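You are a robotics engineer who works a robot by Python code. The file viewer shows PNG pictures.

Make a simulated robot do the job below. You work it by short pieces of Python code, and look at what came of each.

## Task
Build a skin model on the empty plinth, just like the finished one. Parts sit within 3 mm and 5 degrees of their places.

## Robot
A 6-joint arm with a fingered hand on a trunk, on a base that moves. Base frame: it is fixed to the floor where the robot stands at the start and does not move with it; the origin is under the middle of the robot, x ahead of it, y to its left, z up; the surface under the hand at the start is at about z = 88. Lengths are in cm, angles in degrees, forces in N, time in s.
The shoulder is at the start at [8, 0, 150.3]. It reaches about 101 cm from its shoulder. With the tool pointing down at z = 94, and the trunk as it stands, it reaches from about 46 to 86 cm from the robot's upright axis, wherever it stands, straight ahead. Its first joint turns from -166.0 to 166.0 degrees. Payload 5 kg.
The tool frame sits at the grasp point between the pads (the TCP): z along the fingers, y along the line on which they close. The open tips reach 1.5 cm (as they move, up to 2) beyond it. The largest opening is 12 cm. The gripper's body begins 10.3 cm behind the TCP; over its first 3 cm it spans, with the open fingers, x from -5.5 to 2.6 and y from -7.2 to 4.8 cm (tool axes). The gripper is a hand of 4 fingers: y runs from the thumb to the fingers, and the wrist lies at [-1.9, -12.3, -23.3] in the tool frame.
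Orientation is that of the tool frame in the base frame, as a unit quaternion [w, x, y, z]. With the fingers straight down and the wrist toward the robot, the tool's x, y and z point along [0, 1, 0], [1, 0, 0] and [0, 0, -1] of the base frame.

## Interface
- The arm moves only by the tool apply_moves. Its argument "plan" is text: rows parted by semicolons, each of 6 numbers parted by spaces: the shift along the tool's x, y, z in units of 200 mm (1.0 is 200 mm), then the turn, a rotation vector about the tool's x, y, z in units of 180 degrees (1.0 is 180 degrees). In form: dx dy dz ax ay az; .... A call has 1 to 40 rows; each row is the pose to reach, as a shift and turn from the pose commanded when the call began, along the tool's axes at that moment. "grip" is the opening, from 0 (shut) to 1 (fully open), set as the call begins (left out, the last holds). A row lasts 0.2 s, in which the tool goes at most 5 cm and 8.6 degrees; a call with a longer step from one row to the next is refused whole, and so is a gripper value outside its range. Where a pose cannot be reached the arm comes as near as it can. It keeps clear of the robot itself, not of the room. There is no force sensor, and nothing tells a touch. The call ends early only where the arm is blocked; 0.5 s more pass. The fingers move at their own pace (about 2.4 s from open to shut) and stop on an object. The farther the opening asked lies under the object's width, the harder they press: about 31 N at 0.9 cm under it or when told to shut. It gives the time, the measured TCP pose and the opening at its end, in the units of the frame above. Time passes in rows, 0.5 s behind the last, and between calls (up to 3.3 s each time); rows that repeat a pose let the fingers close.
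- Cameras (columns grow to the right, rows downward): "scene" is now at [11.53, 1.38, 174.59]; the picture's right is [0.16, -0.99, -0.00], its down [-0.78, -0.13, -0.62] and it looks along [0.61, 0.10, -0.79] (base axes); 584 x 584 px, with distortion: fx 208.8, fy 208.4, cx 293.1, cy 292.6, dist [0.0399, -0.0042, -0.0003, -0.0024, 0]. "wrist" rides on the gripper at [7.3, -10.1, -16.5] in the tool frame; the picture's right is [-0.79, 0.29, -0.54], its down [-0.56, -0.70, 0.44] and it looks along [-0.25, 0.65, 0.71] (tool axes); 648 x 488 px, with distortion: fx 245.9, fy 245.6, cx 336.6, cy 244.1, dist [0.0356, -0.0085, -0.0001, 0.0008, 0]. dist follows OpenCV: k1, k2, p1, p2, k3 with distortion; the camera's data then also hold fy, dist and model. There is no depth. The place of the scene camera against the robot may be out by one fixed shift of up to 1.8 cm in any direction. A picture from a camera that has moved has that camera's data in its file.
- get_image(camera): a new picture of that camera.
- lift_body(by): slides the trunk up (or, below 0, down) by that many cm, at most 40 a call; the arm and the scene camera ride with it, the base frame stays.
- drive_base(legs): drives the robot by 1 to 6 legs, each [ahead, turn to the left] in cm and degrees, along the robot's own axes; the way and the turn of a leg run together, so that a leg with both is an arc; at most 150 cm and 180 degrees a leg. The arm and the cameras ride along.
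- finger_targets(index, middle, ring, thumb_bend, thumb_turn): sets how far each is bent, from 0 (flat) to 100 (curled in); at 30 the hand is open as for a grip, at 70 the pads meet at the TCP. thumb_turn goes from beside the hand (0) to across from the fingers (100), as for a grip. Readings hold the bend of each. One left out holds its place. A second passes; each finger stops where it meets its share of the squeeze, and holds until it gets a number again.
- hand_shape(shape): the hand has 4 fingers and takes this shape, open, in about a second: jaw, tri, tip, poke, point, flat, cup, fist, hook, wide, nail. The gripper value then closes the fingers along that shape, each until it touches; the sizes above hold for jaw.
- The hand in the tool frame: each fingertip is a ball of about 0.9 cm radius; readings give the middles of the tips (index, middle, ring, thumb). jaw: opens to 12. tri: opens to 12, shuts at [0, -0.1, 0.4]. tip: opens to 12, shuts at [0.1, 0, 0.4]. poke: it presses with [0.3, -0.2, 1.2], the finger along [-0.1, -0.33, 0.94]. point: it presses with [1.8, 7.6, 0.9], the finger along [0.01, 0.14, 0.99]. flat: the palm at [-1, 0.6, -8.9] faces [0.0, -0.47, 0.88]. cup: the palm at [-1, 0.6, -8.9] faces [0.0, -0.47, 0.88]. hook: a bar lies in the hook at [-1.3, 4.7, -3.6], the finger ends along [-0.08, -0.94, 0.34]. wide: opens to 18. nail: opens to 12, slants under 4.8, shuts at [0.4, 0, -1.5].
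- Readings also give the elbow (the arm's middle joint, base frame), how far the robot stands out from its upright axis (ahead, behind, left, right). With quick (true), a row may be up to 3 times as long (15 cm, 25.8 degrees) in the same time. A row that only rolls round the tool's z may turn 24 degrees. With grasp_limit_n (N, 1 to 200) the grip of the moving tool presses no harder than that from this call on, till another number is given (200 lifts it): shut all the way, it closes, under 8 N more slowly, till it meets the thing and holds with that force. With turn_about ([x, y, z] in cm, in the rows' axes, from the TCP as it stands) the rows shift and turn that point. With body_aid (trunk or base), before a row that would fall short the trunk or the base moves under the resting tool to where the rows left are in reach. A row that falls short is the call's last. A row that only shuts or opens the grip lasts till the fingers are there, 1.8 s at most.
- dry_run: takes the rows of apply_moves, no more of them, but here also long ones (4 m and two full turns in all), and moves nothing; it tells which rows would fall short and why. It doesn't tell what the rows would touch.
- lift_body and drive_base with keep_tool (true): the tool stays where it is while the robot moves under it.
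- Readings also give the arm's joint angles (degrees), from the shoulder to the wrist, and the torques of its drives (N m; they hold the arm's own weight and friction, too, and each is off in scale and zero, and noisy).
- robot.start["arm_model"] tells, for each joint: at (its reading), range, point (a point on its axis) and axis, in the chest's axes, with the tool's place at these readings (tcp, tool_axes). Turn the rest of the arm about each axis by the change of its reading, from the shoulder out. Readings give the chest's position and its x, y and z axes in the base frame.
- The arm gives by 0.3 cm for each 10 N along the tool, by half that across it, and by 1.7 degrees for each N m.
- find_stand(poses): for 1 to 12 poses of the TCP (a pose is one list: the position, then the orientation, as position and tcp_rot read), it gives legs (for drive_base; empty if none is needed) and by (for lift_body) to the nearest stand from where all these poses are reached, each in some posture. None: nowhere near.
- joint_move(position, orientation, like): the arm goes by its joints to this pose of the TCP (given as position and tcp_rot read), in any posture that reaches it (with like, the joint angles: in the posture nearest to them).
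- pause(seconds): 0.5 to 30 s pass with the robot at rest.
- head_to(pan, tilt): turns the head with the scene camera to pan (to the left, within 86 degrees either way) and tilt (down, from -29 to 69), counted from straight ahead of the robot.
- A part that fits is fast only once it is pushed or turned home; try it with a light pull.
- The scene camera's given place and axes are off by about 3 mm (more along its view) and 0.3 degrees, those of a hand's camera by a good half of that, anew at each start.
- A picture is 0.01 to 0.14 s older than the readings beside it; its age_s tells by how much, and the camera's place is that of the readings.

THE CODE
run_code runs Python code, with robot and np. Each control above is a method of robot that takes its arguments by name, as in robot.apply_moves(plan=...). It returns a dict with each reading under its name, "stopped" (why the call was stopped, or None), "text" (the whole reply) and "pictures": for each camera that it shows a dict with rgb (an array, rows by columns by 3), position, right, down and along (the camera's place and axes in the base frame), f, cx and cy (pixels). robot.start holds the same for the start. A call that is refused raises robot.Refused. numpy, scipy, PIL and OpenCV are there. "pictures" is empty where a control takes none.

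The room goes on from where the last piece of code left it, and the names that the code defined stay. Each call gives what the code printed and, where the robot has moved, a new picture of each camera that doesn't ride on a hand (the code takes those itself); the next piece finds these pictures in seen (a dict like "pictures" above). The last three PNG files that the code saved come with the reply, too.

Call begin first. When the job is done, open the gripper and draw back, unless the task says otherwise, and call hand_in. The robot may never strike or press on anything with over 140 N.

Request:
begin()

```text
The code runs in /workdir/runs/start0.
time: 0.0
position: [54.25, -34.3, 113.13]
tcp_rot: [0.0, 0.708, 0.707, 0.0]
width: 11.96
shape: jaw
bend: [30.0, 30.0, 30.0, 30.0, 97.0]
fingertips: [[0.86, 6.84, 0.33], [-1.36, 6.94, 0.49], [-3.58, 6.88, 0.0], [0.02, -6.9, 0.17]]
joint angles: [46.9, 27.7, 0.0, 105.8, 27.0, -104.6, -33.2]
joint torques: [-0.84, 30.87, 0.21, 8.94, 0.9, 0.99, -0.22]
elbow: [23.32, -16.28, 115.91]
trunk travel left (down, up): [-78.2, 5.8]
robot x, y, heading: [-0.14, 0.07, 0.2]
stands out: [63.4, 29.6, 33.8, 41.6]
chest position: [0.08, -0.08, 150.29]
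chest axes: [[1.0, 0.0, -0.0001], [0.0, 1.0, 0.0001], [0.0001, -0.0001, 1.0]]
head pan, tilt: [9.3, 52.0]
at 0 s; pictures: scene
```

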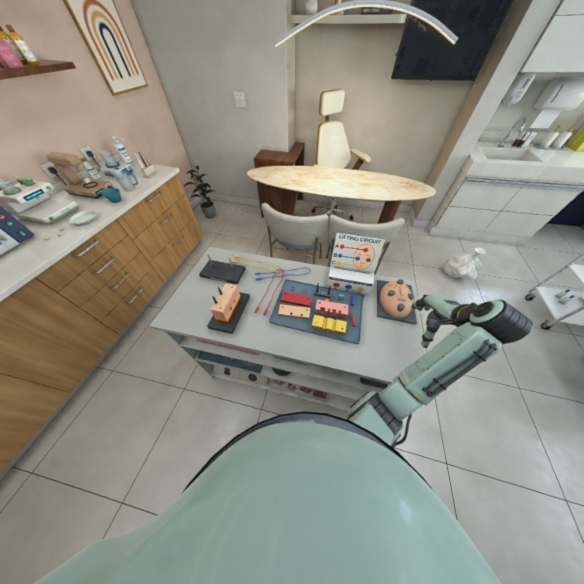

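```python
from PIL import Image
import cv2
print(robot.start.keys())
print(robot.start['arm_model'])
p=robot.start['pictures']['scene']
print({k:v for k,v in p.items() if k!='rgb'})
im=Image.fromarray(p['rgb']).crop((170,220,440,360)).resize((1620,840),Image.LANCZOS); im.save('a.png')
r=robot.get_image(camera='wrist')
print(r.keys()); 
Image.fromarray(r['pictures']['wrist']['rgb']).save('b.png')
print({k:v for k,v in r['pictures']['wrist'].items() if k!='rgb'})
```

```text
dict_keys(['stopped', 'text', 'time', 'position', 'tcp_rot', 'width', 'shape', 'bend', 'fingertips', 'joint angles', 'joint torques', 'elbow', 'trunk travel left (down, up)', 'robot x, y, heading', 'stands out', 'chest position', 'chest axes', 'head pan, tilt', 'pictures', 'arm_model'])
{'at': [46.86, 27.69, 0.0, 105.81, 26.97, -104.55, -33.16], 'range': [[-164.0, 164.0], [-66.0, 124.0], [0.0, 0.0], [2.0, 147.0], [-164.0, 164.0], [-115.0, 115.0], [-172.0, 172.0]], 'point': [[7.99, 0.02, 10.51], [7.99, 0.02, 0.01], [11.87, -4.12, -10.81], [23.27, -16.29, -34.24], [30.48, -23.99, -29.56], [41.95, -36.22, -13.65], [46.16, -36.23, -19.24]], 'axis': [[0.0001, -0.0001, -1.0], [-0.7297, -0.6837, 0.0], [0.0, 0.0, 0.0], [-0.7297, -0.6837, 0.0], [0.4959, -0.5293, 0.6884], [-0.4369, -0.8372, -0.3289], [0.6017, -0.0003, -0.7987]], 'slides': [False, False, False, False, False, False, False], 'tcp': [54.24, -34.29, -36.95], 'tool_axes': [[0.0001, 1.0, -0.0003], [1.0, -0.0001, -0.0001], [-0.0001, -0.0003, -1.0]]}
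{'position': array([ 11.53,   1.38, 174.59]), 'right': array([ 1.622e-01, -9.868e-01, -1.000e-04]), 'down': array([-0.7771, -0.1277, -0.6162]), 'along': array([ 0.6081,  0.1001, -0.7876]), 'f': 208.8, 'cx': 293.1, 'cy': 292.6, 'fy': 208.4, 'dist': array([ 0.0399, -0.0042, -0.0003, -0.0024,  0.    ]), 'model': 'radial', 'age_s': 0.036}
dict_keys(['stopped', 'text', 'taken', 'pictures'])
{'position': array([ 44.19, -27.05, 129.76]), 'right': array([ 0.2896, -0.7882,  0.5431]), 'down': array([-0.7013, -0.5609, -0.44  ]), 'along': array([ 0.6514, -0.2534, -0.7151]), 'f': 245.9, 'cx': 336.6, 'cy': 244.1, 'fy': 245.6, 'dist': array([ 0.0356, -0.0085, -0.0001,  0.0008,  0.    ]), 'model': 'radial', 'age_s': 0.027}
at 0 s; pictures: a.png, b.png
```

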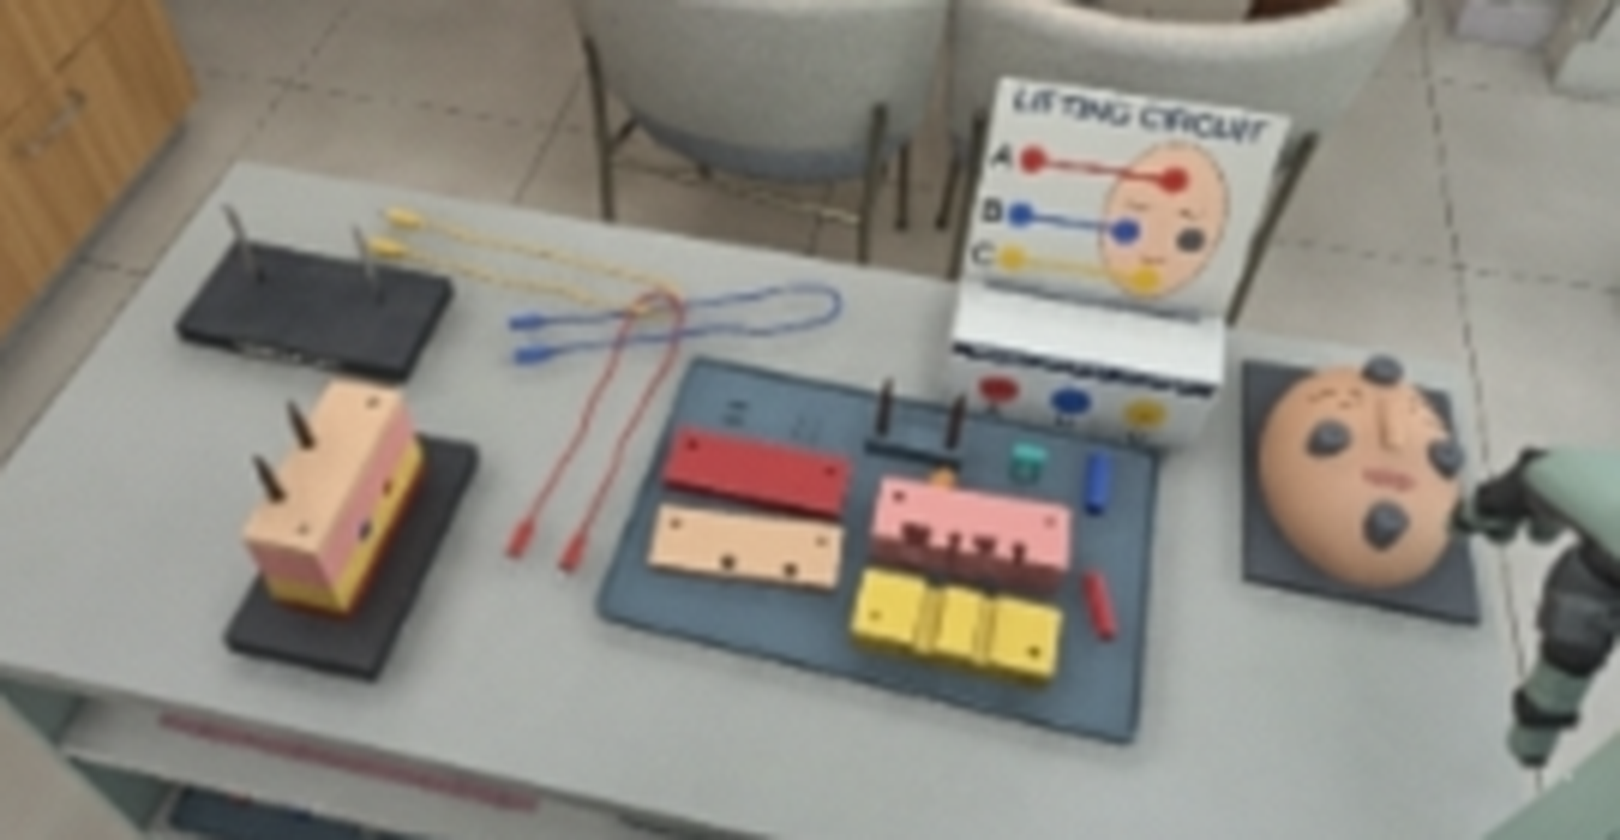

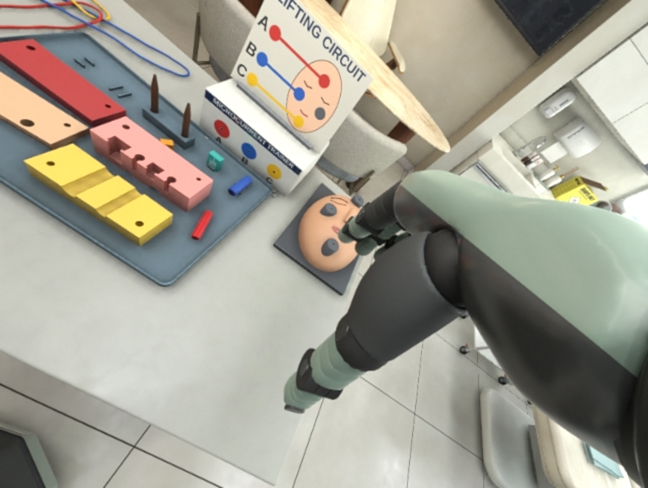

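```python
from scipy.spatial.transform import Rotation as Rot
import pickle, os
def q2R(q): return Rot.from_quat([q[1],q[2],q[3],q[0]]).as_matrix()
def R2q(R):
    q=Rot.from_matrix(R).as_quat(); return [float(q[3]),float(q[0]),float(q[1]),float(q[2])]
def Kd(p): return np.array([[p['f'],0,p['cx']],[0,p['fy'],p['cy']],[0,0,1.]]), np.array(p['dist'],float)
def camR(p):
    M=np.array([p['right'],p['down'],p['along']]).T
    U,_,Vt=np.linalg.svd(M); return U@Vt
def ray(p,uv):
    K,d=Kd(p)
    n=cv2.undistortPointsIter(np.array(uv,float).reshape(-1,1,2),K,d,None,None,(cv2.TERM_CRITERIA_COUNT|cv2.TERM_CRITERIA_EPS,50,1e-9)).reshape(-1,2)
    v=np.c_[n,np.ones(len(n))]@camR(p).T
    return v/np.linalg.norm(v,axis=1,keepdims=True)
def onz(p,uv,z):
    v=ray(p,uv); o=np.array(p['position']); t=(z-o[2])/v[:,2]
    return o+v*t[:,None]
def proj(p,P):
    K,d=Kd(p); Q=(np.array(P,float).reshape(-1,3)-p['position'])@camR(p)
    return cv2.projectPoints(Q,np.zeros(3),np.zeros(3),K,d)[0].reshape(-1,2)
def tri(obs):
    A=np.zeros((3,3));b=np.zeros(3)
    for p,uv in obs:
        v=ray(p,uv)[0];M=np.eye(3)-np.outer(v,v);A+=M;b+=M@p['position']
    X=np.linalg.solve(A,b)
    return X,[np.round(proj(p,X)[0]-np.array(uv),1) for p,uv in obs]
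np.set_printoptions(precision=2,suppress=True,linewidth=160)
S0=robot.start['pictures']['scene']; W0=r['pictures']['wrist']
def c0(x,y): return (170+(x+.5)/6-.5,220+(y+.5)/6-.5)
for n,xy in dict(pl1=(180,330),pl2=(405,380),pl3=(452,285),pl4=(240,245),m1=(228,645),m2=(378,680),m3=(478,450),mat1=(600,612),mat2=(1135,742),mat3=(1160,450),mat4=(695,358),tb1=(238,162),tb2=(0,665),red=(755,475),skin=(745,545),pink=(970,530),yel=(955,630),hair1=(883,435),hair2=(955,445),gl=(1028,465),org=(943,480),blue=(1098,483),redv=(1100,605)).items():
    print(n,onz(S0,c0(*xy),88)[0])
print(onz(S0,(150,326),88))
print(tri([(S0,c0(1035,652)),(W0,(139,223))]))
print(tri([(S0,c0(1135,742)),(W0,(166,286))]))
print(robot.start['text'])
```

```text
pl1 [82.55 65.96 88.  ]
pl2 [80.06 43.52 88.  ]
pl3 [92.43 42.99 88.  ]
pl4 [94.31 65.12 88.  ]
m1 [51.96 48.07 88.  ]
m2 [50.89 35.74 88.  ]
m3 [73.38 34.71 88.  ]
mat1 [59.33 20.54 88.  ]
mat2 [ 55.05 -20.81  88.  ]
mat3 [ 82.99 -23.77  88.  ]
mat4 [86.98 18.11 88.  ]
tb1 [106.16  70.32  88.  ]
tb2 [47.71 64.13 88.  ]
red [74.6  10.55 88.  ]
skin [67.4  10.25 88.  ]
pink [71.89 -7.93 88.  ]
yel [62.24 -7.25 88.  ]
hair1 [80.75  0.12 88.  ]
hair2 [80.66 -6.19 88.  ]
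gl [ 79.48 -12.52  88.  ]
org [76.69 -5.4  88.  ]
blue [ 78.51 -18.44  88.  ]
redv [ 66.39 -18.45  88.  ]
[[48.47 73.96 88.  ]]
(array([ 60.25, -12.81,  91.2 ]), [array([-0.2, -1.5]), array([-2.4,  4.5])])
(array([ 55.57, -20.52,  88.27]), [array([-0.6, -1.4]), array([-1.1,  4.6])])
time: 0.0
position: [54.25, -34.3, 113.13]
tcp_rot: [0.0, 0.708, 0.707, 0.0]
width: 11.96
shape: jaw
bend: [30.0, 30.0, 30.0, 30.0, 97.0]
fingertips: [[0.86, 6.84, 0.33], [-1.36, 6.94, 0.49], [-3.58, 6.88, 0.0], [0.02, -6.9, 0.17]]
joint angles: [46.9, 27.7, 0.0, 105.8, 27.0, -104.6, -33.2]
joint torques: [-0.84, 30.87, 0.21, 8.94, 0.9, 0.99, -0.22]
elbow: [23.32, -16.28, 115.91]
trunk travel left (down, up): [-78.2, 5.8]
robot x, y, heading: [-0.14, 0.07, 0.2]
stands out: [63.4, 29.6, 33.8, 41.6]
chest position: [0.08, -0.08, 150.29]
chest axes: [[1.0, 0.0, -0.0001], [0.0, 1.0, 0.0001], [0.0001, -0.0001, 1.0]]
head pan, tilt: [9.3, 52.0]
at 0 s; pictures: none, as the robot has not moved
```

```python
R0=np.array([[0,1,0],[1,0,0],[0,0,-1.]]).T
def Rz(a): return Rot.from_euler('z',a,degrees=True).as_matrix()
def Ry(a): return Rot.from_euler('y',a,degrees=True).as_matrix()
def Rx(a): return Rot.from_euler('x',a,degrees=True).as_matrix()
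ST={'p':np.array(robot.start['position']),'R':q2R(robot.start['tcp_rot']),'last':robot.start}
def sync(r):
    ST['p']=np.array(r['position']);ST['R']=q2R(r['tcp_rot']);ST['last']=r
def rows_to(way,step=4.0,ang=7.5,hold=0):
    p0,Rr0=ST['p'],ST['R']; rows=[];pa,Ra=p0,Rr0
    for w in way:
        pb=np.array(w[0],float); Rb=Ra if w[1] is None else w[1]
        st=w[2] if len(w)>2 else step
        rv=Rot.from_matrix(Ra.T@Rb).as_rotvec()
        n=max(1,int(np.ceil(max(np.linalg.norm(pb-pa)/st,np.degrees(np.linalg.norm(rv))/ang)-1e-6)))
        for i in range(1,n+1):
            rows.append((pa+(pb-pa)*i/n,Ra@Rot.from_rotvec(rv*i/n).as_matrix()))
        pa,Ra=pb,Rb
    rows+= [rows[-1]]*hold
    return rows
def plan_of(rows):
    p0,Rr0=ST['p'],ST['R']
    return '; '.join(' '.join('%.5f'%v for v in np.r_[Rr0.T@(p-p0)/20,Rot.from_matrix(Rr0.T@R).as_rotvec()/np.pi]) for p,R in rows)
def rep(r):
    R=q2R(r['tcp_rot'])
    print('t',r['time'],'pos',r['position'],'err',np.array(r['position'])-ST['p'],'rot err',np.degrees(Rot.from_matrix(R@ST['R'].T).as_rotvec()),'w',r['width'],'stopped',r['stopped'])
def path(way,step=4.0,ang=7.5,hold=0,quiet=False,**kw):
    rows=rows_to(way,step,ang,hold)
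    while rows:
        ch,rows=rows[:40],rows[40:]
        r=robot.apply_moves(plan=plan_of(ch),**kw)
        ST['p'],ST['R']=ch[-1];ST['last']=r
        if r['stopped'] or 'short' in r['text']:
            print(r['text']); rep(r); sync(r); raise RuntimeError('stopped')
    if not quiet: rep(r)
    return r
def goto(p,R=None,**kw): return path([(p,R)],**kw)
def dry(way):
    rows=[(np.array(p,float),R) for p,R in way]
    d=robot.dry_run(plan=plan_of(rows)); print(d['text']); return d
PICS={}
def snap(name,cam='wrist'):
    p=robot.get_image(camera=cam)['pictures'][cam]
    p=dict(p); p['st']={k:ST['last'].get(k) for k in ['position','tcp_rot','fingertips','width','robot x, y, heading']}
    PICS[name]=p; return p
def show(p,fn,box=None,s=2,grid=0,marks=None):
    if isinstance(p,str): p=PICS[p]
    from PIL import ImageDraw
    im=Image.fromarray(p['rgb'])
    if box is None: box=(0,0,im.width,im.height)
    box=tuple(int(round(b)) for b in box)
    im=im.crop(box).resize((int((box[2]-box[0])*s),int((box[3]-box[1])*s)),Image.BICUBIC)
    d=ImageDraw.Draw(im)
    if grid:
        for x in range(-(-box[0]//grid)*grid,box[2],grid):
            X=(x-box[0]+.5)*s; d.line([(X,0),(X,10)],fill=(255,0,255)); d.text((X+2,10),str(x),fill=(255,0,255))
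        for y in range(-(-box[1]//grid)*grid,box[3],grid):
            Y=(y-box[1]+.5)*s; d.line([(0,Y),(10,Y)],fill=(255,0,255)); d.text((12,Y-4),str(y),fill=(255,0,255))
    if marks is not None:
        for u,v in marks:
            X=(u-box[0]+.5)*s;Y=(v-box[1]+.5)*s
            d.line([(X-4,Y),(X+4,Y)],fill=(0,255,0));d.line([(X,Y-4),(X,Y+4)],fill=(0,255,0))
    if fn: im.save(fn)
    return im
r=goto([62,-14,108],R0)
print(r['text']); print(r['pictures'].keys())
snap('m1'); show('m1','a.png')
```

```text
t 1.9 pos [62.05, -14.13, 108.1] err [ 0.05 -0.13  0.1 ] rot err [ 0.    0.   -0.08] w 11.98 stopped None
time: 1.9
position: [62.05, -14.13, 108.1]
tcp_rot: [0.0, 0.708, 0.707, 0.0]
width: 11.98
shape: jaw
bend: [30.0, 30.0, 30.0, 30.0, 97.0]
fingertips: [[0.86, 6.84, 0.33], [-1.36, 6.94, 0.49], [-3.58, 6.88, 0.0], [0.02, -6.9, 0.17]]
joint angles: [20.9, 17.8, 0.0, 112.0, 12.4, -94.6, -16.0]
joint torques: [-0.51, 25.47, 0.4, 10.29, 0.71, 1.17, -0.17]
elbow: [22.95, -5.85, 112.85]
joints allow a turn about the tool's z of: [90.0, -60.0]
trunk travel left (down, up): [-78.2, 5.8]
robot x, y, heading: [-0.14, 0.07, 0.2]
stands out: [71.2, 29.6, 33.8, 33.8]
chest position: [0.05, -0.13, 150.29]
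chest axes: [[1.0, 0.0, 0.0001], [0.0, 1.0, 0.0005], [-0.0001, -0.0005, 1.0]]
head pan, tilt: [9.3, 52.0]
dict_keys([])
at 2 s; pictures: scene, a.png
```

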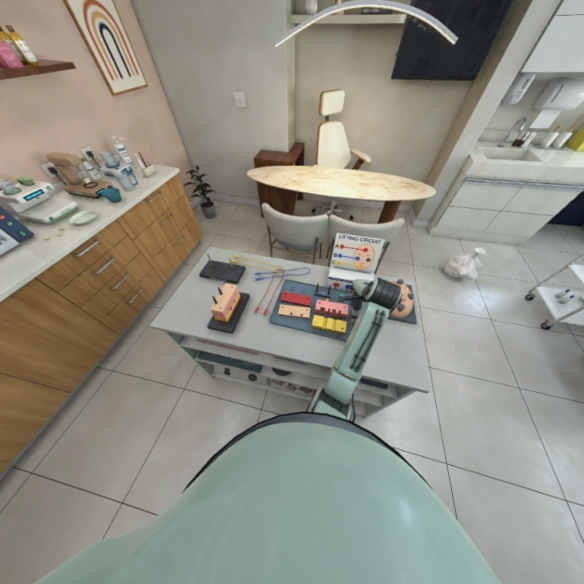

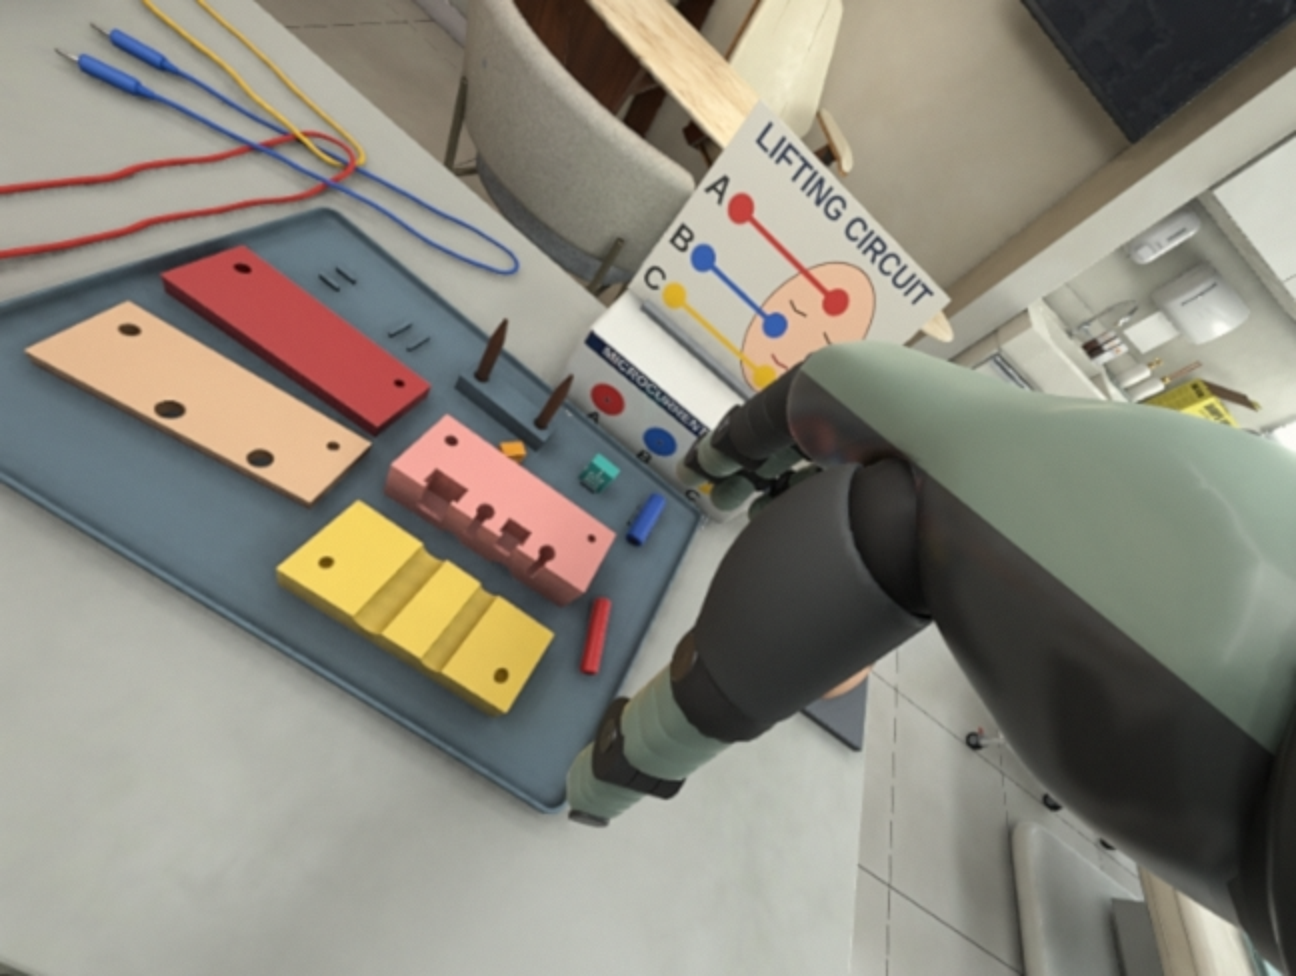

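```python
def virt(p,target,fn=None,span=20,size=1000,marks=None,asp=1.0,lines=None):
    # upright virtual view centred on target; span cm across
    if isinstance(p,str): p=PICS[p]
    o=np.array(p['position']);a=np.array(target,float)-o;D=np.linalg.norm(a);a/=D
    rt=np.cross(a,[0,0,1.]);rt/=np.linalg.norm(rt);dn=np.cross(a,rt)
    f=size*D/span; H=int(size*asp)
    u,v=np.meshgrid(np.arange(size)-size/2,np.arange(H)-H/2)
    P=o+a*f+u[...,None]*rt+v[...,None]*dn
    m=fproj(p,P.reshape(-1,3)).reshape(H,size,2).astype(np.float32)
    im=cv2.remap(p['rgb'],m[...,0],m[...,1],cv2.INTER_CUBIC)
    V=dict(position=o,right=rt,down=dn,along=a,f=f,fy=f,cx=size/2,cy=H/2,dist=np.zeros(5),rgb=im.copy())
    if marks is not None:
        for u,v in proj(V,marks):
            cv2.drawMarker(im,(int(round(u)),int(round(v))),(0,255,0),cv2.MARKER_CROSS,9,1)
    if lines is not None:
        for L in lines:
            q=proj(V,L); cv2.polylines(im,[np.round(q*16).astype(np.int32)],False,(0,255,0),1,cv2.LINE_AA,4)
    if fn: Image.fromarray(im).save(fn)
    V['draw']=im
    return V
def fproj(p,P):
    Q=(P-p['position'])@camR(p); z=np.maximum(Q[:,2],1e-6); x=Q[:,0]/z;y=Q[:,1]/z
    r2=np.minimum(x*x+y*y,4.5);k1,k2,p1,p2,k3=p['dist']
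    g=1+k1*r2+k2*r2**2+k3*r2**3
    xd=x*g+2*p1*x*y+p2*(r2+2*x*x); yd=y*g+p1*(r2+2*y*y)+2*p2*x*y
    return np.c_[xd*p['f']+p['cx'],yd*p['fy']+p['cy']]
def ortho(p,z,xr,yr,fn=None,s=40,grid=1,marks=None,lines=None):
    # top view: up = +x, left = +y
    if isinstance(p,str): p=PICS[p]
    xs=xr[1]-np.arange(int((xr[1]-xr[0])*s))/s; ys=yr[1]-np.arange(int((yr[1]-yr[0])*s))/s
    Y,X=np.meshgrid(ys,xs);P=np.stack([X,Y,np.full_like(X,z)],-1)
    m=fproj(p,P.reshape(-1,3)).reshape(*X.shape,2).astype(np.float32)
    im=cv2.remap(p['rgb'],m[...,0],m[...,1],cv2.INTER_CUBIC)
    if grid:
        for x in np.arange(np.ceil(xr[0]/grid)*grid,xr[1],grid):
            v=int(round((xr[1]-x)*s)); cv2.line(im,(0,v),(8,v),(255,0,255),1); cv2.putText(im,'%g'%x,(10,v+4),0,0.35,(255,0,255),1)
        for y in np.arange(np.ceil(yr[0]/grid)*grid,yr[1],grid):
            u=int(round((yr[1]-y)*s)); cv2.line(im,(u,0),(u,8),(255,0,255),1); cv2.putText(im,'%g'%y,(u-6,20),0,0.35,(255,0,255),1)
    if marks is not None:
        for m_ in marks: cv2.drawMarker(im,(int(round((yr[1]-m_[1])*s)),int(round((xr[1]-m_[0])*s))),(0,255,0),cv2.MARKER_CROSS,9,1)
    if lines is not None:
        for L in lines:
            L=np.array(L);q=np.c_[(yr[1]-L[:,1])*s,(xr[1]-L[:,0])*s]; cv2.polylines(im,[np.round(q*16).astype(np.int32)],False,(0,255,0),1,cv2.LINE_AA,4)
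    if fn: Image.fromarray(im).save(fn)
    return im
goto([62,-2,108],R0); snap('m2')
goto([62,8,110],Rz(45)@R0); snap('m3')
goto([62,24,108],Rz(80)@R0); snap('f1')
show('m2','a.png');show('m3','b.png');show('f1','c.png')
print(ST['last']['text'])
```

```text
t 3.0 pos [61.98, -2.03, 108.33] err [-0.02 -0.03  0.33] rot err [-0.16  0.   -0.16] w 11.98 stopped None
t 4.7 pos [62.1, 8.08, 110.16] err [0.1  0.08 0.16] rot err [-0.24 -0.27  0.33] w 11.98 stopped None
t 6.3 pos [61.83, 23.99, 108.29] err [-0.17 -0.01  0.29] rot err [0.   0.   0.13] w 11.98 stopped None
time: 6.3
position: [61.83, 23.99, 108.29]
tcp_rot: [0.0, 0.086, 0.996, 0.0]
width: 11.98
shape: jaw
bend: [30.0, 30.0, 30.0, 30.0, 97.0]
fingertips: [[0.86, 6.84, 0.33], [-1.36, 6.94, 0.49], [-3.58, 6.88, 0.0], [0.02, -7.02, 0.21]]
joint angles: [-12.2, 30.4, 0.0, 91.2, 34.9, -102.9, -54.2]
joint torques: [-1.4, 32.24, 0.43, 9.8, 1.23, 0.59, -0.16]
elbow: [31.37, 5.17, 117.07]
joints allow a turn about the tool's z of: [130.0, -30.0]
trunk travel left (down, up): [-78.2, 5.8]
robot x, y, heading: [-0.14, 0.07, 0.2]
stands out: [68.1, 29.6, 33.8, 33.8]
chest position: [0.03, -0.12, 150.29]
chest axes: [[1.0, 0.0, 0.0003], [0.0, 1.0, 0.0005], [-0.0003, -0.0005, 1.0]]
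head pan, tilt: [9.3, 52.0]
at 6 s; pictures: scene, a.png, b.png, c.png
```

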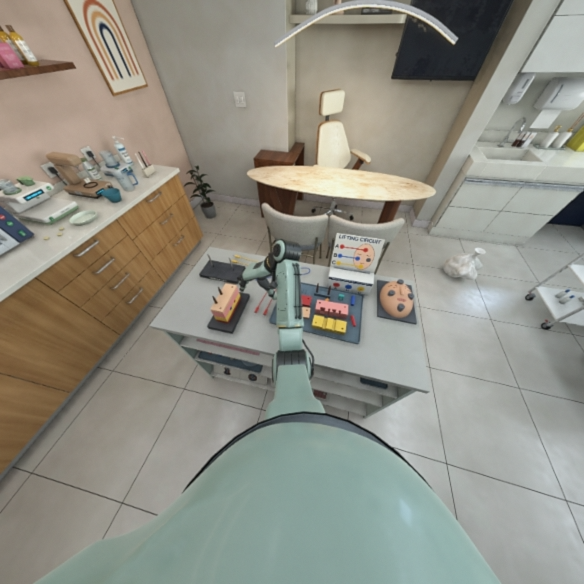

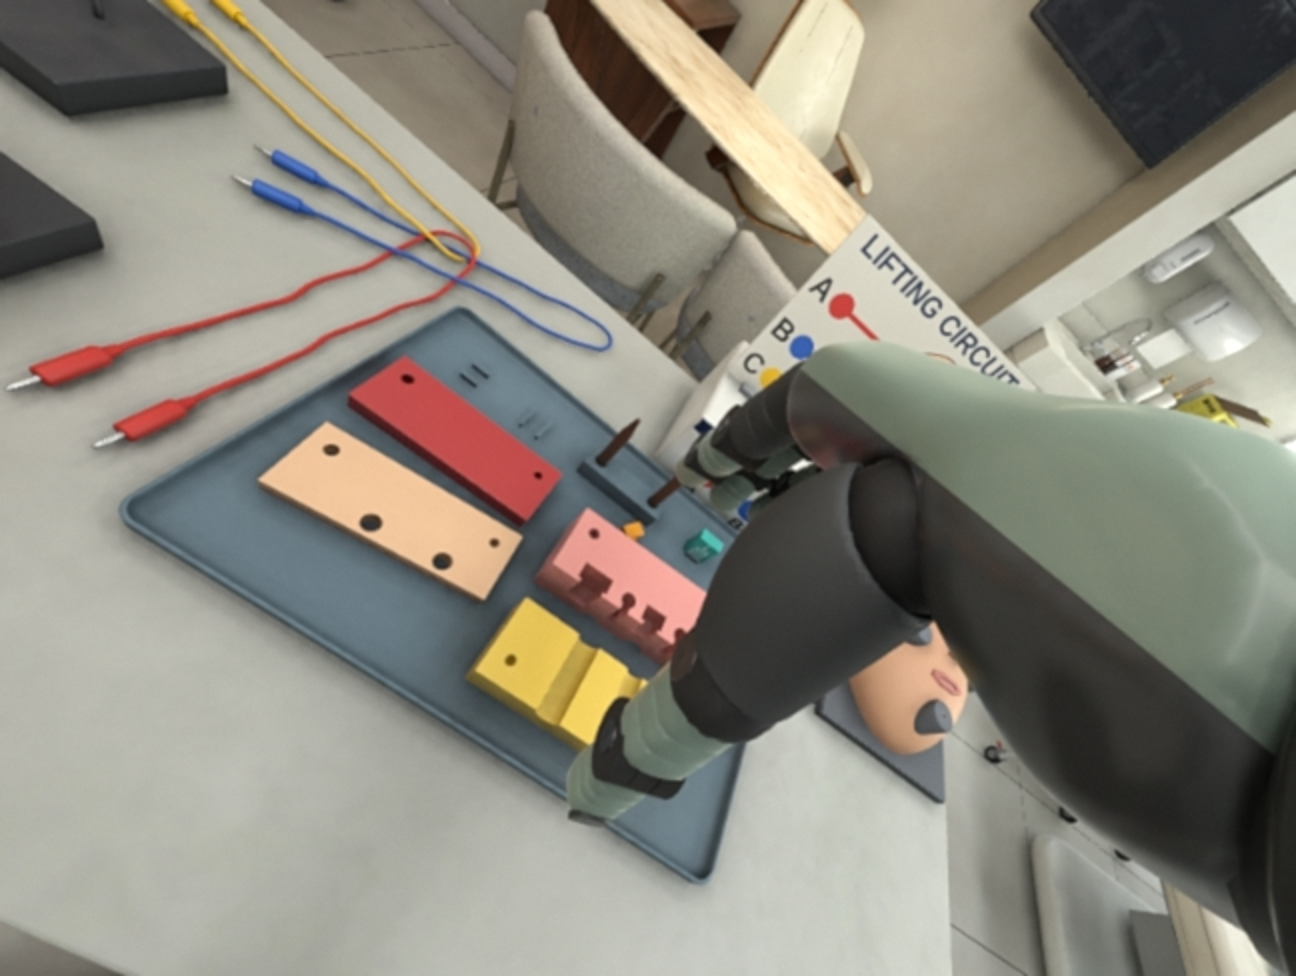

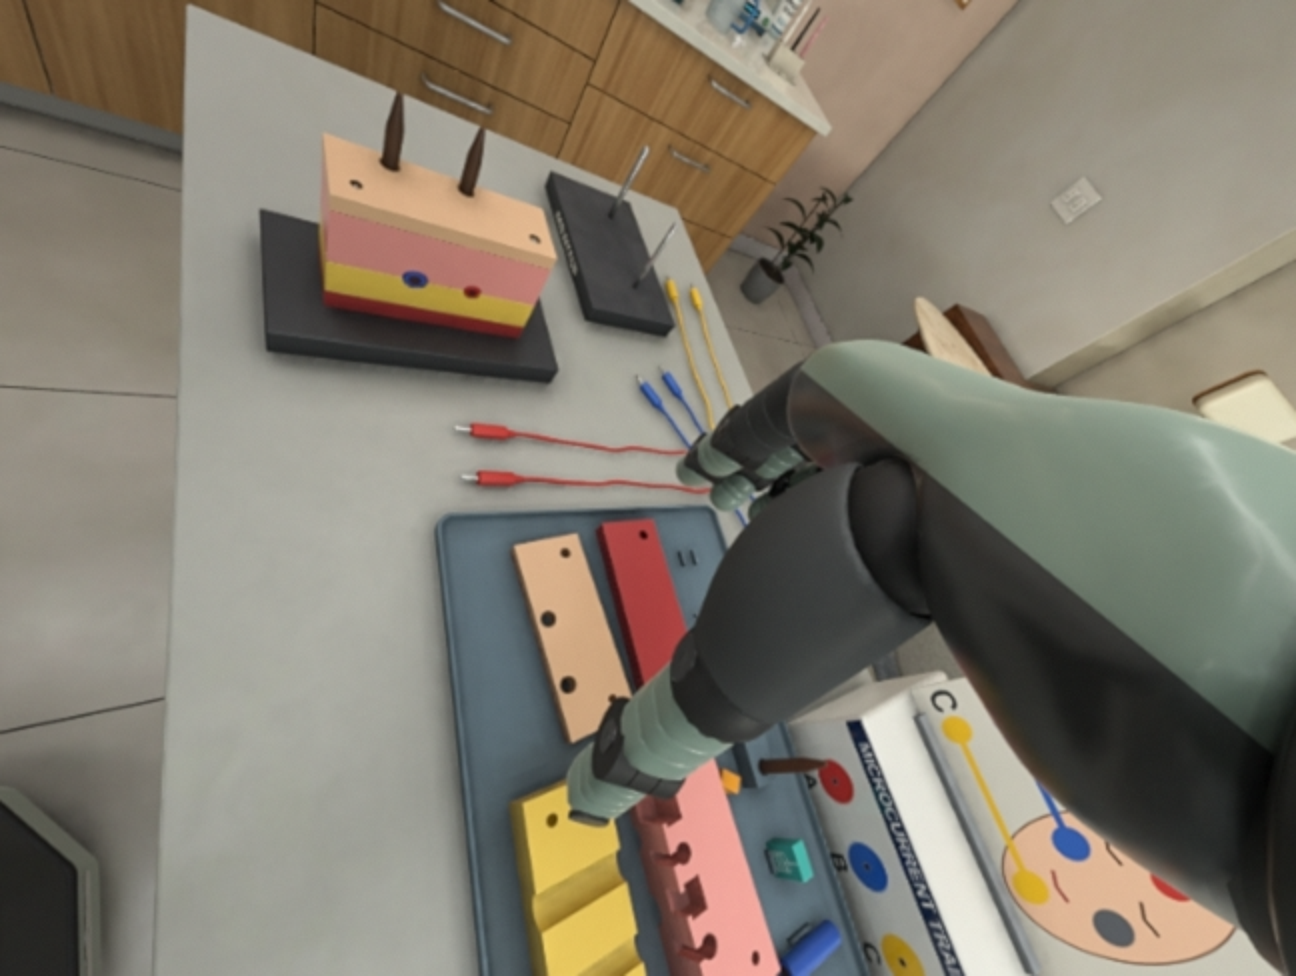

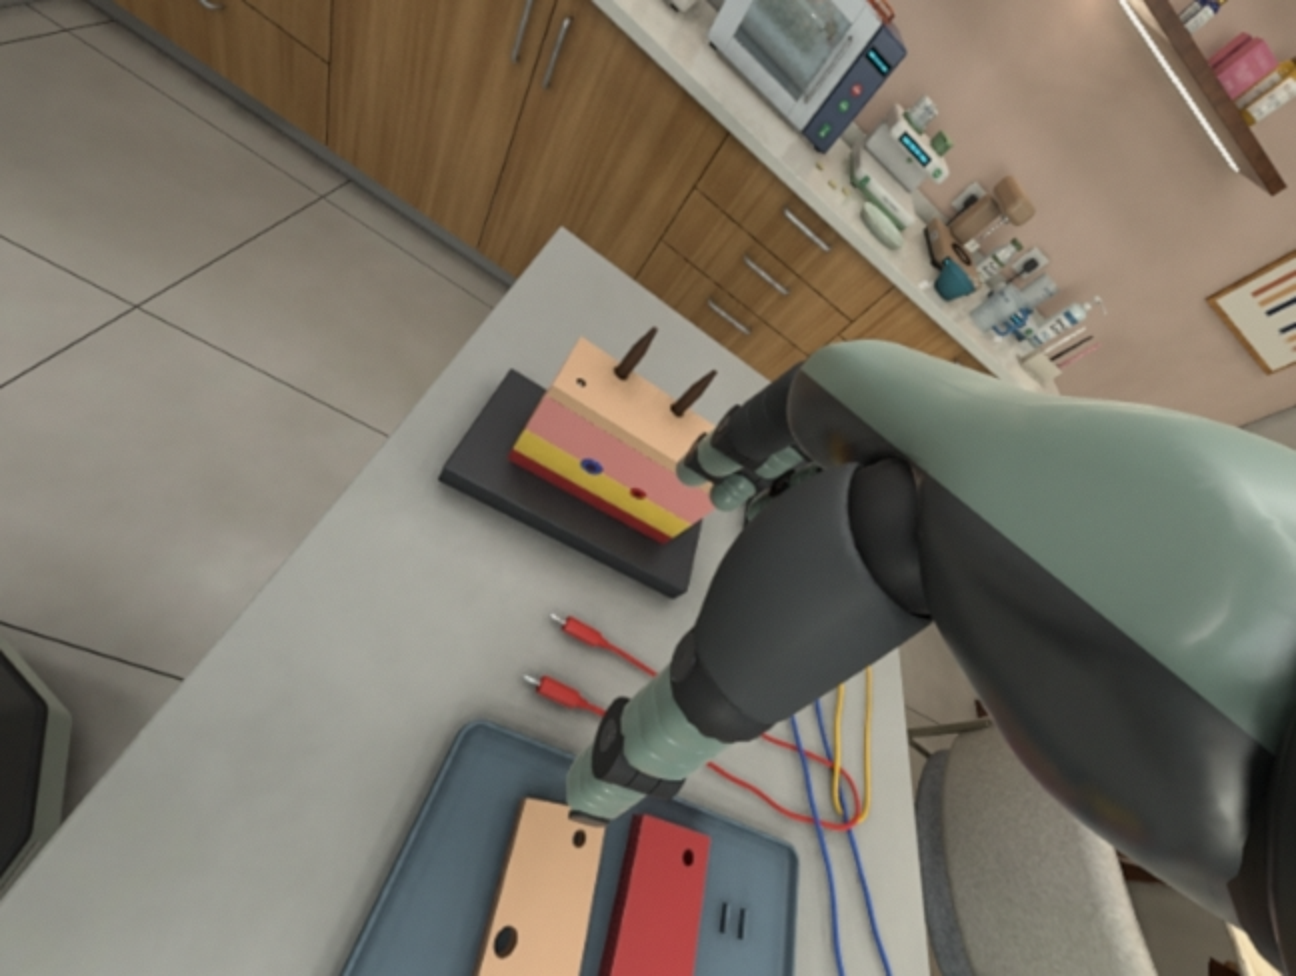

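```python
AM=robot.start['arm_model']
JI=[0,1,3,4,5,6]
q_at=np.array(AM['at'])[JI]; jr=np.array(AM['range'])[JI]; jp=np.array(AM['point'])[JI]; ja=np.array(AM['axis'])[JI]; ja=ja/np.linalg.norm(ja,axis=1,keepdims=True)
T_R=np.array(AM['tool_axes']).T; T_p=np.array(AM['tcp'])
def rod(a,t):
    K=np.array([[0,-a[2],a[1]],[a[2],0,-a[0]],[-a[1],a[0],0]]);return np.eye(3)+np.sin(t)*K+(1-np.cos(t))*K@K
def fk(q,full=False):
    R=np.eye(3);t=np.zeros(3);ax=[];pt=[]
    for i in range(6):
        ax.append(R@ja[i]);pt.append(R@jp[i]+t)
        Ri=rod(ja[i],np.radians(q[i]-q_at[i])); t=R@(jp[i]-Ri@jp[i])+t; R=R@Ri
    if full: return R@T_p+t,R@T_R,np.array(ax),np.array(pt)
    return R@T_p+t,R@T_R
def ik(p,R,q0,it=60):
    q=np.array(q0,float)
    for k in range(it):
        pp,RR,ax,pt=fk(q,True)
        e=np.r_[p-pp,30*Rot.from_matrix(R@RR.T).as_rotvec()]
        if np.linalg.norm(e)<0.01: break
        J=np.r_[np.cross(ax,pp-pt).T,30*ax.T]
        dq=np.degrees(np.linalg.solve(J.T@J+0.3*np.eye(6),J.T@e)); m=np.abs(dq).max()
        if m>20: dq*=20/m
        q=q+dq
    return q,np.linalg.norm(e)
def margin(q): return np.min(np.minimum(q-jr[:,0],jr[:,1]-q))
def tochest(p,R,base):
    bx,by,bh,cz=base; Rb=Rz(bh); return Rb.T@(np.array(p,float)-[bx,by,cz]),Rb.T@R
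print(fk(np.array(ST['last']['joint angles'])[JI]), ST['last']['position'])
for cz in [150.3,156]:
  for d in [55,65,75,85,92]:
    ok=[]
    for sg in (1,-1):
        q=np.array([0,20,100,0,-90,0.]);last=None
        for yaw in range(0,sg*200,sg*5):
            q,e=ik(*tochest([d,0,92],Rz(yaw)@R0,(0,0,0,cz)),q)
            if e>0.1 or margin(q)<1: break
            last=yaw
        ok.append(last)
    print(cz,d,ok)
print(onz(PICS['f1'],(50,335),25),onz(PICS['f1'],(50,335),10))
a=ortho('m1',89,(54,88),(-24,22),'a.png',s=30,grid=2)
V=virt('m3',[62,42,95],'b.png',span=30)
```

```text
(array([ 61.94,  24.07, -41.93]), array([[-0.99,  0.17,  0.  ],
       [ 0.17,  0.99,  0.  ],
       [-0.  ,  0.  , -1.  ]])) [61.83, 23.99, 108.29]
150.3 55 [105, -95]
150.3 65 [125, -145]
150.3 75 [70, -90]
150.3 85 [20, -35]
150.3 92 [None, None]
156 55 [145, -120]
156 65 [105, -120]
156 75 [55, -75]
156 85 [None, None]
156 92 [None, None]
[[25.15 25.45 25.  ]] [[20.95 26.97 10.  ]]
at 6 s; pictures: a.png, b.png
```

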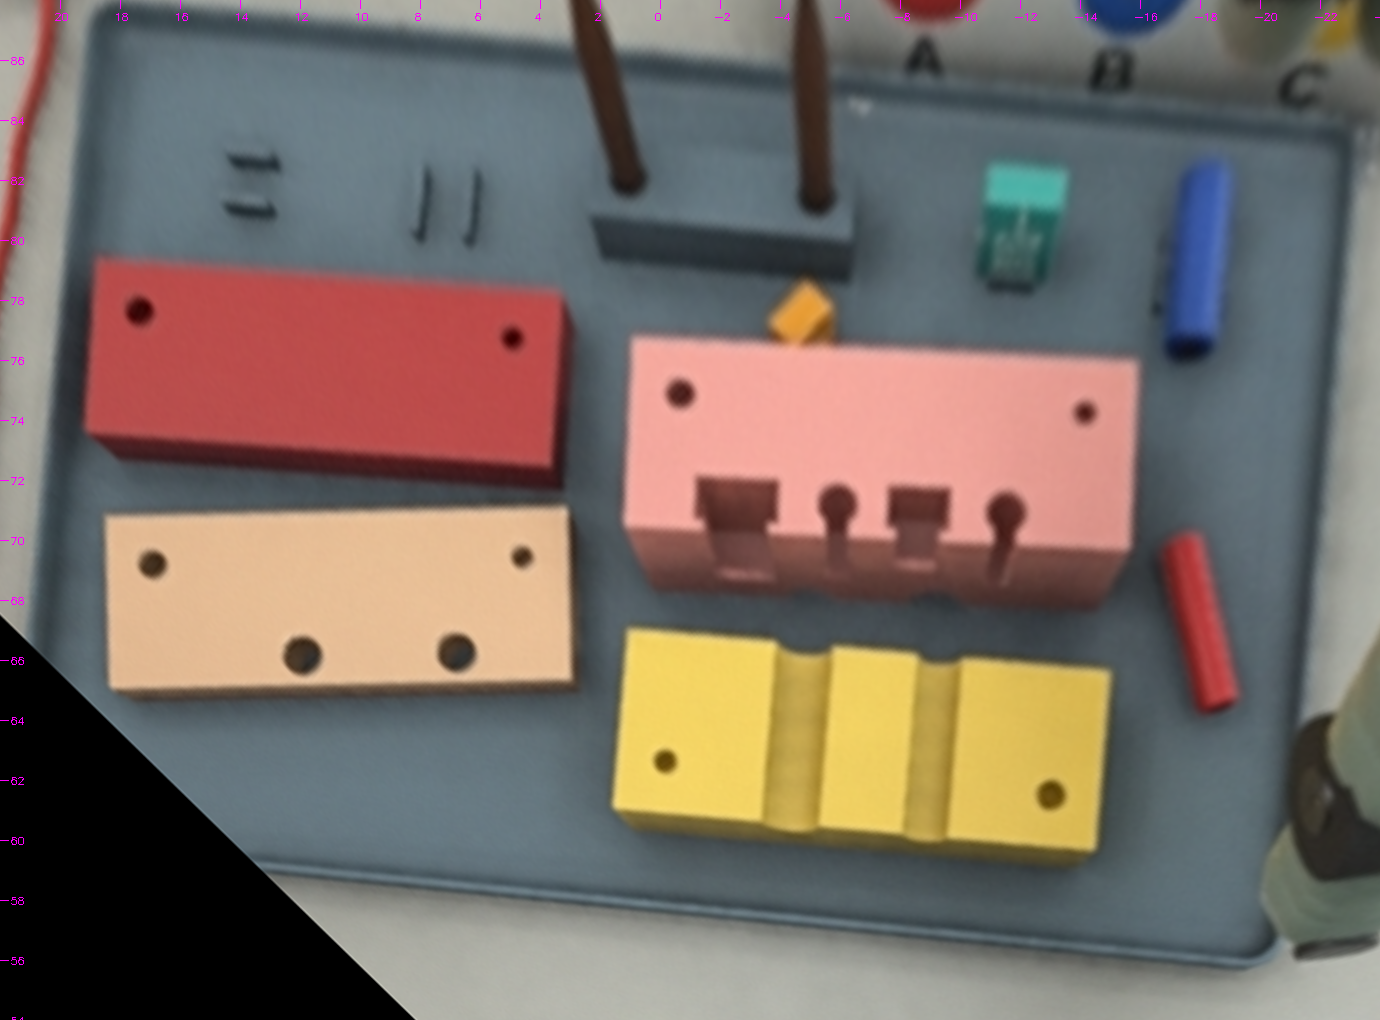

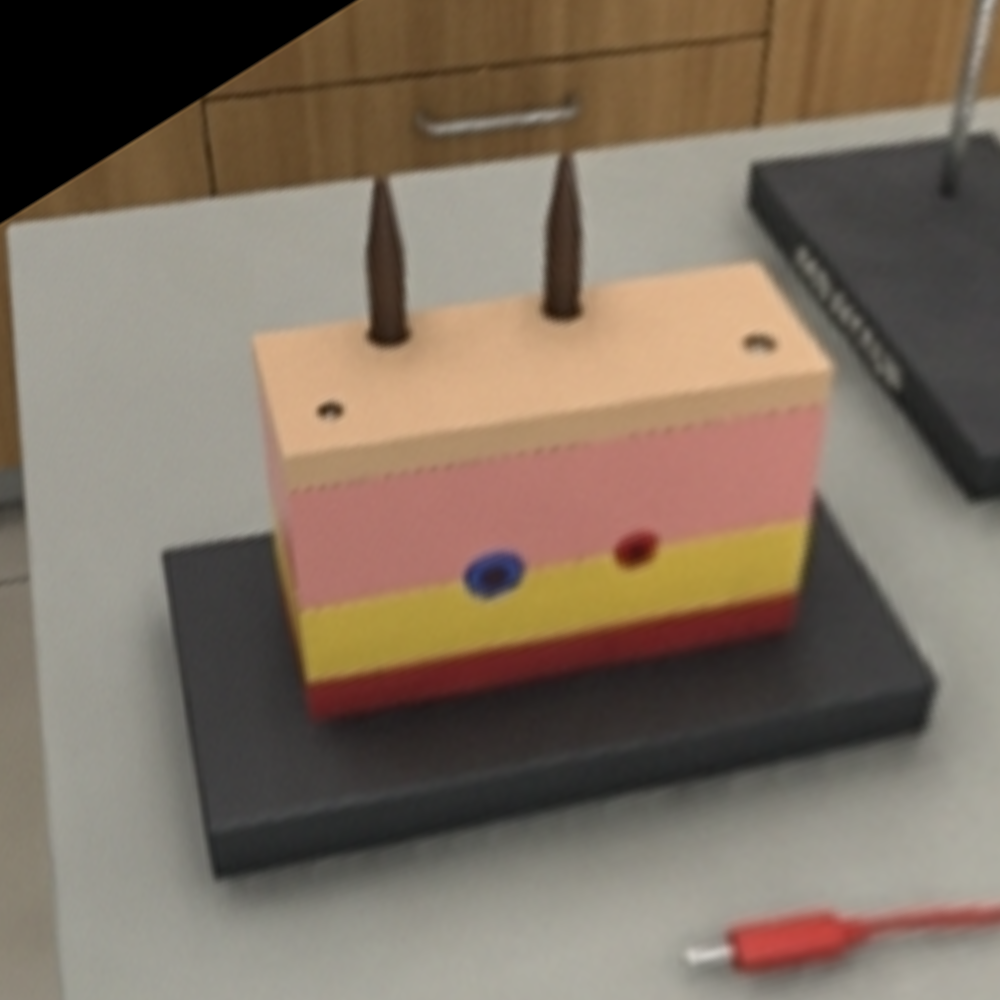

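```python
print('cabinet foot',onz(S0,[(0,480),(97,367),(150,300),(200,240)],0))
print('table foot',onz(S0,[(212,377),(345,415),(370,418)],0), onz(S0,[(212,377),(345,415)],10))
print('table corners',onz(S0,[(150,326),(429,391),(209,247)],88))
goto([56,10,122],R0)
robot.head_to(pan=70,tilt=55)
p=snap('sl','scene'); show(p,'a.png',s=1.5)
print(onz(p,[(292,292)],0))
robot.head_to(pan=0,tilt=55)
```

```text
cabinet foot [[-22.24 172.2    0.  ]
 [ 45.42 166.78   0.  ]
 [113.42 164.82   0.  ]
 [212.71 157.26   0.  ]]
table foot [[ 51.28  73.4    0.  ]
 [ 41.67 -31.69   0.  ]
 [ 42.85 -49.26   0.  ]] [[ 49.    69.28  10.  ]
 [ 39.94 -29.8   10.  ]]
table corners [[ 48.47  73.96  88.  ]
 [ 39.93 -46.25  88.  ]
 [105.76  70.32  88.  ]]
time: 8.7
position: [57.35, 12.64, 119.44]
tcp_rot: [0.003, 0.613, 0.79, 0.003]
width: 11.98
shape: jaw
bend: [30.0, 30.0, 30.0, 30.0, 97.0]
fingertips: [[0.86, 6.84, 0.33], [-1.36, 6.94, 0.49], [-3.58, 6.88, 0.0], [0.0, -6.86, 0.18]]
joint angles: [-11.5, 22.7, 0.0, 129.9, 2.0, -115.1, -1.5]
joint torques: [-0.27, 25.3, 0.41, 7.5, 0.16, 1.23, -0.12]
elbow: [26.97, 3.87, 114.31]
out of reach, approached as far as the arm can: row 10 (row 10: joint 5 at its end (1 is at the shoulder); short by 2.1 cm and 7.0 degrees)
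joints allow a turn about the tool's z of: [10.0, -10.0]
trunk travel left (down, up): [-78.2, 5.8]
robot x, y, heading: [-0.14, 0.07, 0.2]
stands out: [66.7, 29.6, 33.8, 33.8]
chest position: [0.1, -0.05, 150.29]
chest axes: [[1.0, 0.0, -0.0002], [0.0, 1.0, -0.0001], [0.0002, 0.0001, 1.0]]
head pan, tilt: [9.3, 52.0]
t 8.7 pos [57.35, 12.64, 119.44] err [ 1.35  2.64 -2.56] rot err [-0.   -0.49 14.38] w 11.98 stopped None
Traceback (most recent call last):
  File "code6", line 5, in <module>
    goto([56,10,122],R0)
    ~~~~^^^^^^^^^^^^^^^^
  File "code3", line 37, in goto
    def goto(p,R=None,**kw): return path([(p,R)],**kw)
                                    ~~~~^^^^^^^^^^^^^^
  File "code3", line 34, in path
    print(r['text']); rep(r); sync(r); raise RuntimeError('stopped')
                                       ^^^^^^^^^^^^^^^^^^^^^^^^^^^^^
RuntimeError: stopped
at 9 s; pictures: scene
```

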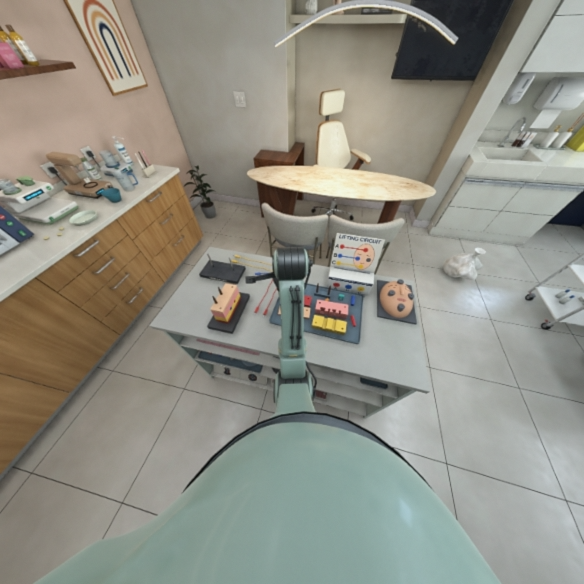

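```python
def base_now():
    r=ST['last'];b=r['robot x, y, heading'];return (b[0],b[1],b[2],r['chest position'][2])
def q_now(): return np.array(ST['last']['joint angles'])[JI]
def check(rows,base=None,q=None):
    base=base or base_now(); q=q_now() if q is None else q; worst=99; 
    for i,(p,R) in enumerate(rows):
        q,e=ik(*tochest(p,R,base),q); m=margin(q)
        if e>0.1 or m<0.5: return False,(i,len(rows),p,np.round(q),e)
        worst=min(worst,m)
    return True,(worst,np.round(q))
def path(way,step=4.0,ang=7.5,hold=0,quiet=False,nocheck=False,**kw):
    rows=rows_to(way,step,ang,hold)
    if not nocheck:
        ok,info=check(rows)
        if not ok: raise RuntimeError('precheck %s'%(info,))
    while rows:
        ch,rows=rows[:40],rows[40:]
        r=robot.apply_moves(plan=plan_of(ch),**kw)
        ST['p'],ST['R']=ch[-1];ST['last']=r
        if r['stopped'] or 'short' in r['text']:
            print(r['text']); rep(r); sync(r); raise RuntimeError('stopped')
    if not quiet: rep(r)
    return r
robot.head_to(pan=80,tilt=55)
p=snap('sl','scene'); show(p,'a.png',s=1.5)
print(onz(p,[(292,292)],0))
r=robot.head_to(pan=0,tilt=55)
```

```text
[[ 24.61 128.73   0.  ]]
at 12 s; pictures: scene, a.png
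```

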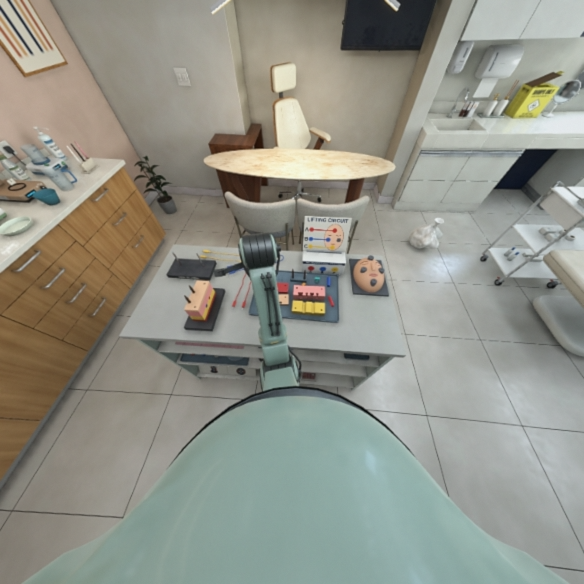

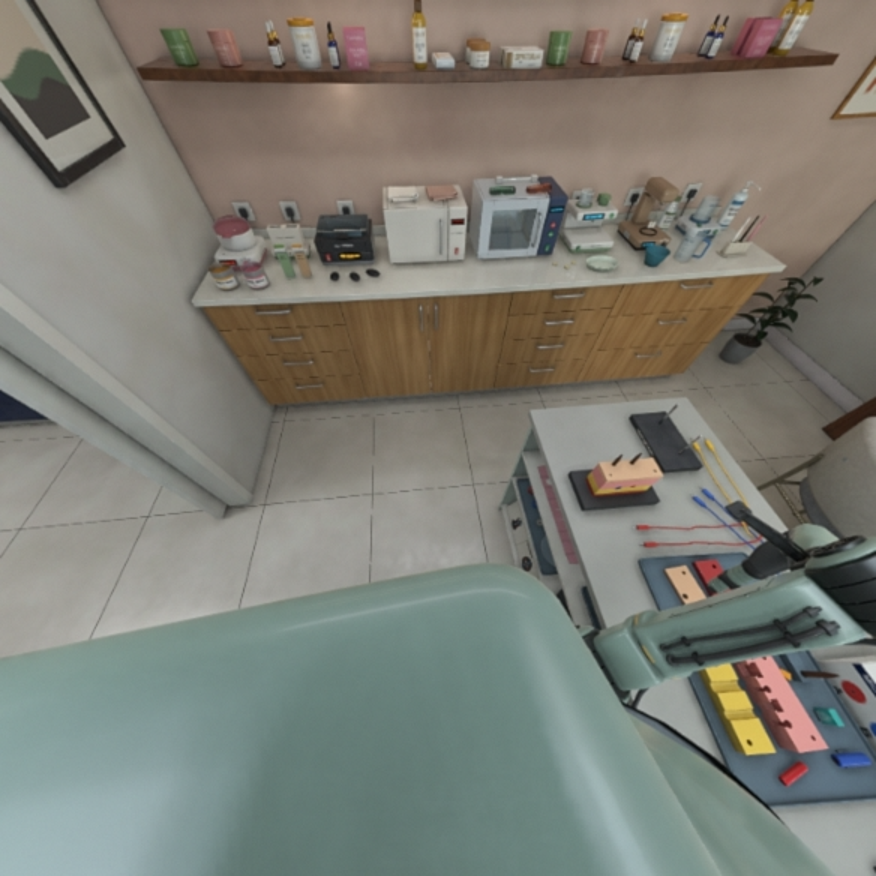

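```python
def drive(legs,**kw):
    r=robot.drive_base(legs=legs,**kw); sync(r); print(r['robot x, y, heading'],r['position'],r['stopped']); return r
r=drive([[-6,0],[0,85],[75,0],[0,-92]])
print(r['text'])
```

```text
[-1.03, 74.75, -6.7] [57.76, 80.33, 119.4] None
time: 26.3
position: [57.76, 80.33, 119.4]
tcp_rot: [0.002, 0.659, 0.752, 0.004]
width: 11.98
shape: jaw
bend: [30.0, 30.0, 30.0, 30.0, 97.0]
fingertips: [[0.86, 6.84, 0.33], [-1.36, 6.94, 0.49], [-3.58, 6.88, 0.0], [-0.01, -6.99, 0.15]]
joint angles: [-11.4, 22.7, 0.0, 129.9, 2.1, -115.1, -1.6]
joint torques: [-0.68, 25.31, 0.26, 8.93, 0.21, 1.09, -0.15]
elbow: [26.45, 75.08, 114.16]
trunk travel left (down, up): [-78.2, 5.8]
robot x, y, heading: [-1.03, 74.75, -6.7]
stands out: [66.7, 29.6, 33.8, 33.8]
chest position: [-0.55, 74.65, 150.17]
chest axes: [[0.9925, -0.1226, 0.0], [0.1226, 0.9925, 0.0], [0.0, 0.0, 1.0]]
head pan, tilt: [0.0, 55.1]
at 26 s; pictures: scene
```

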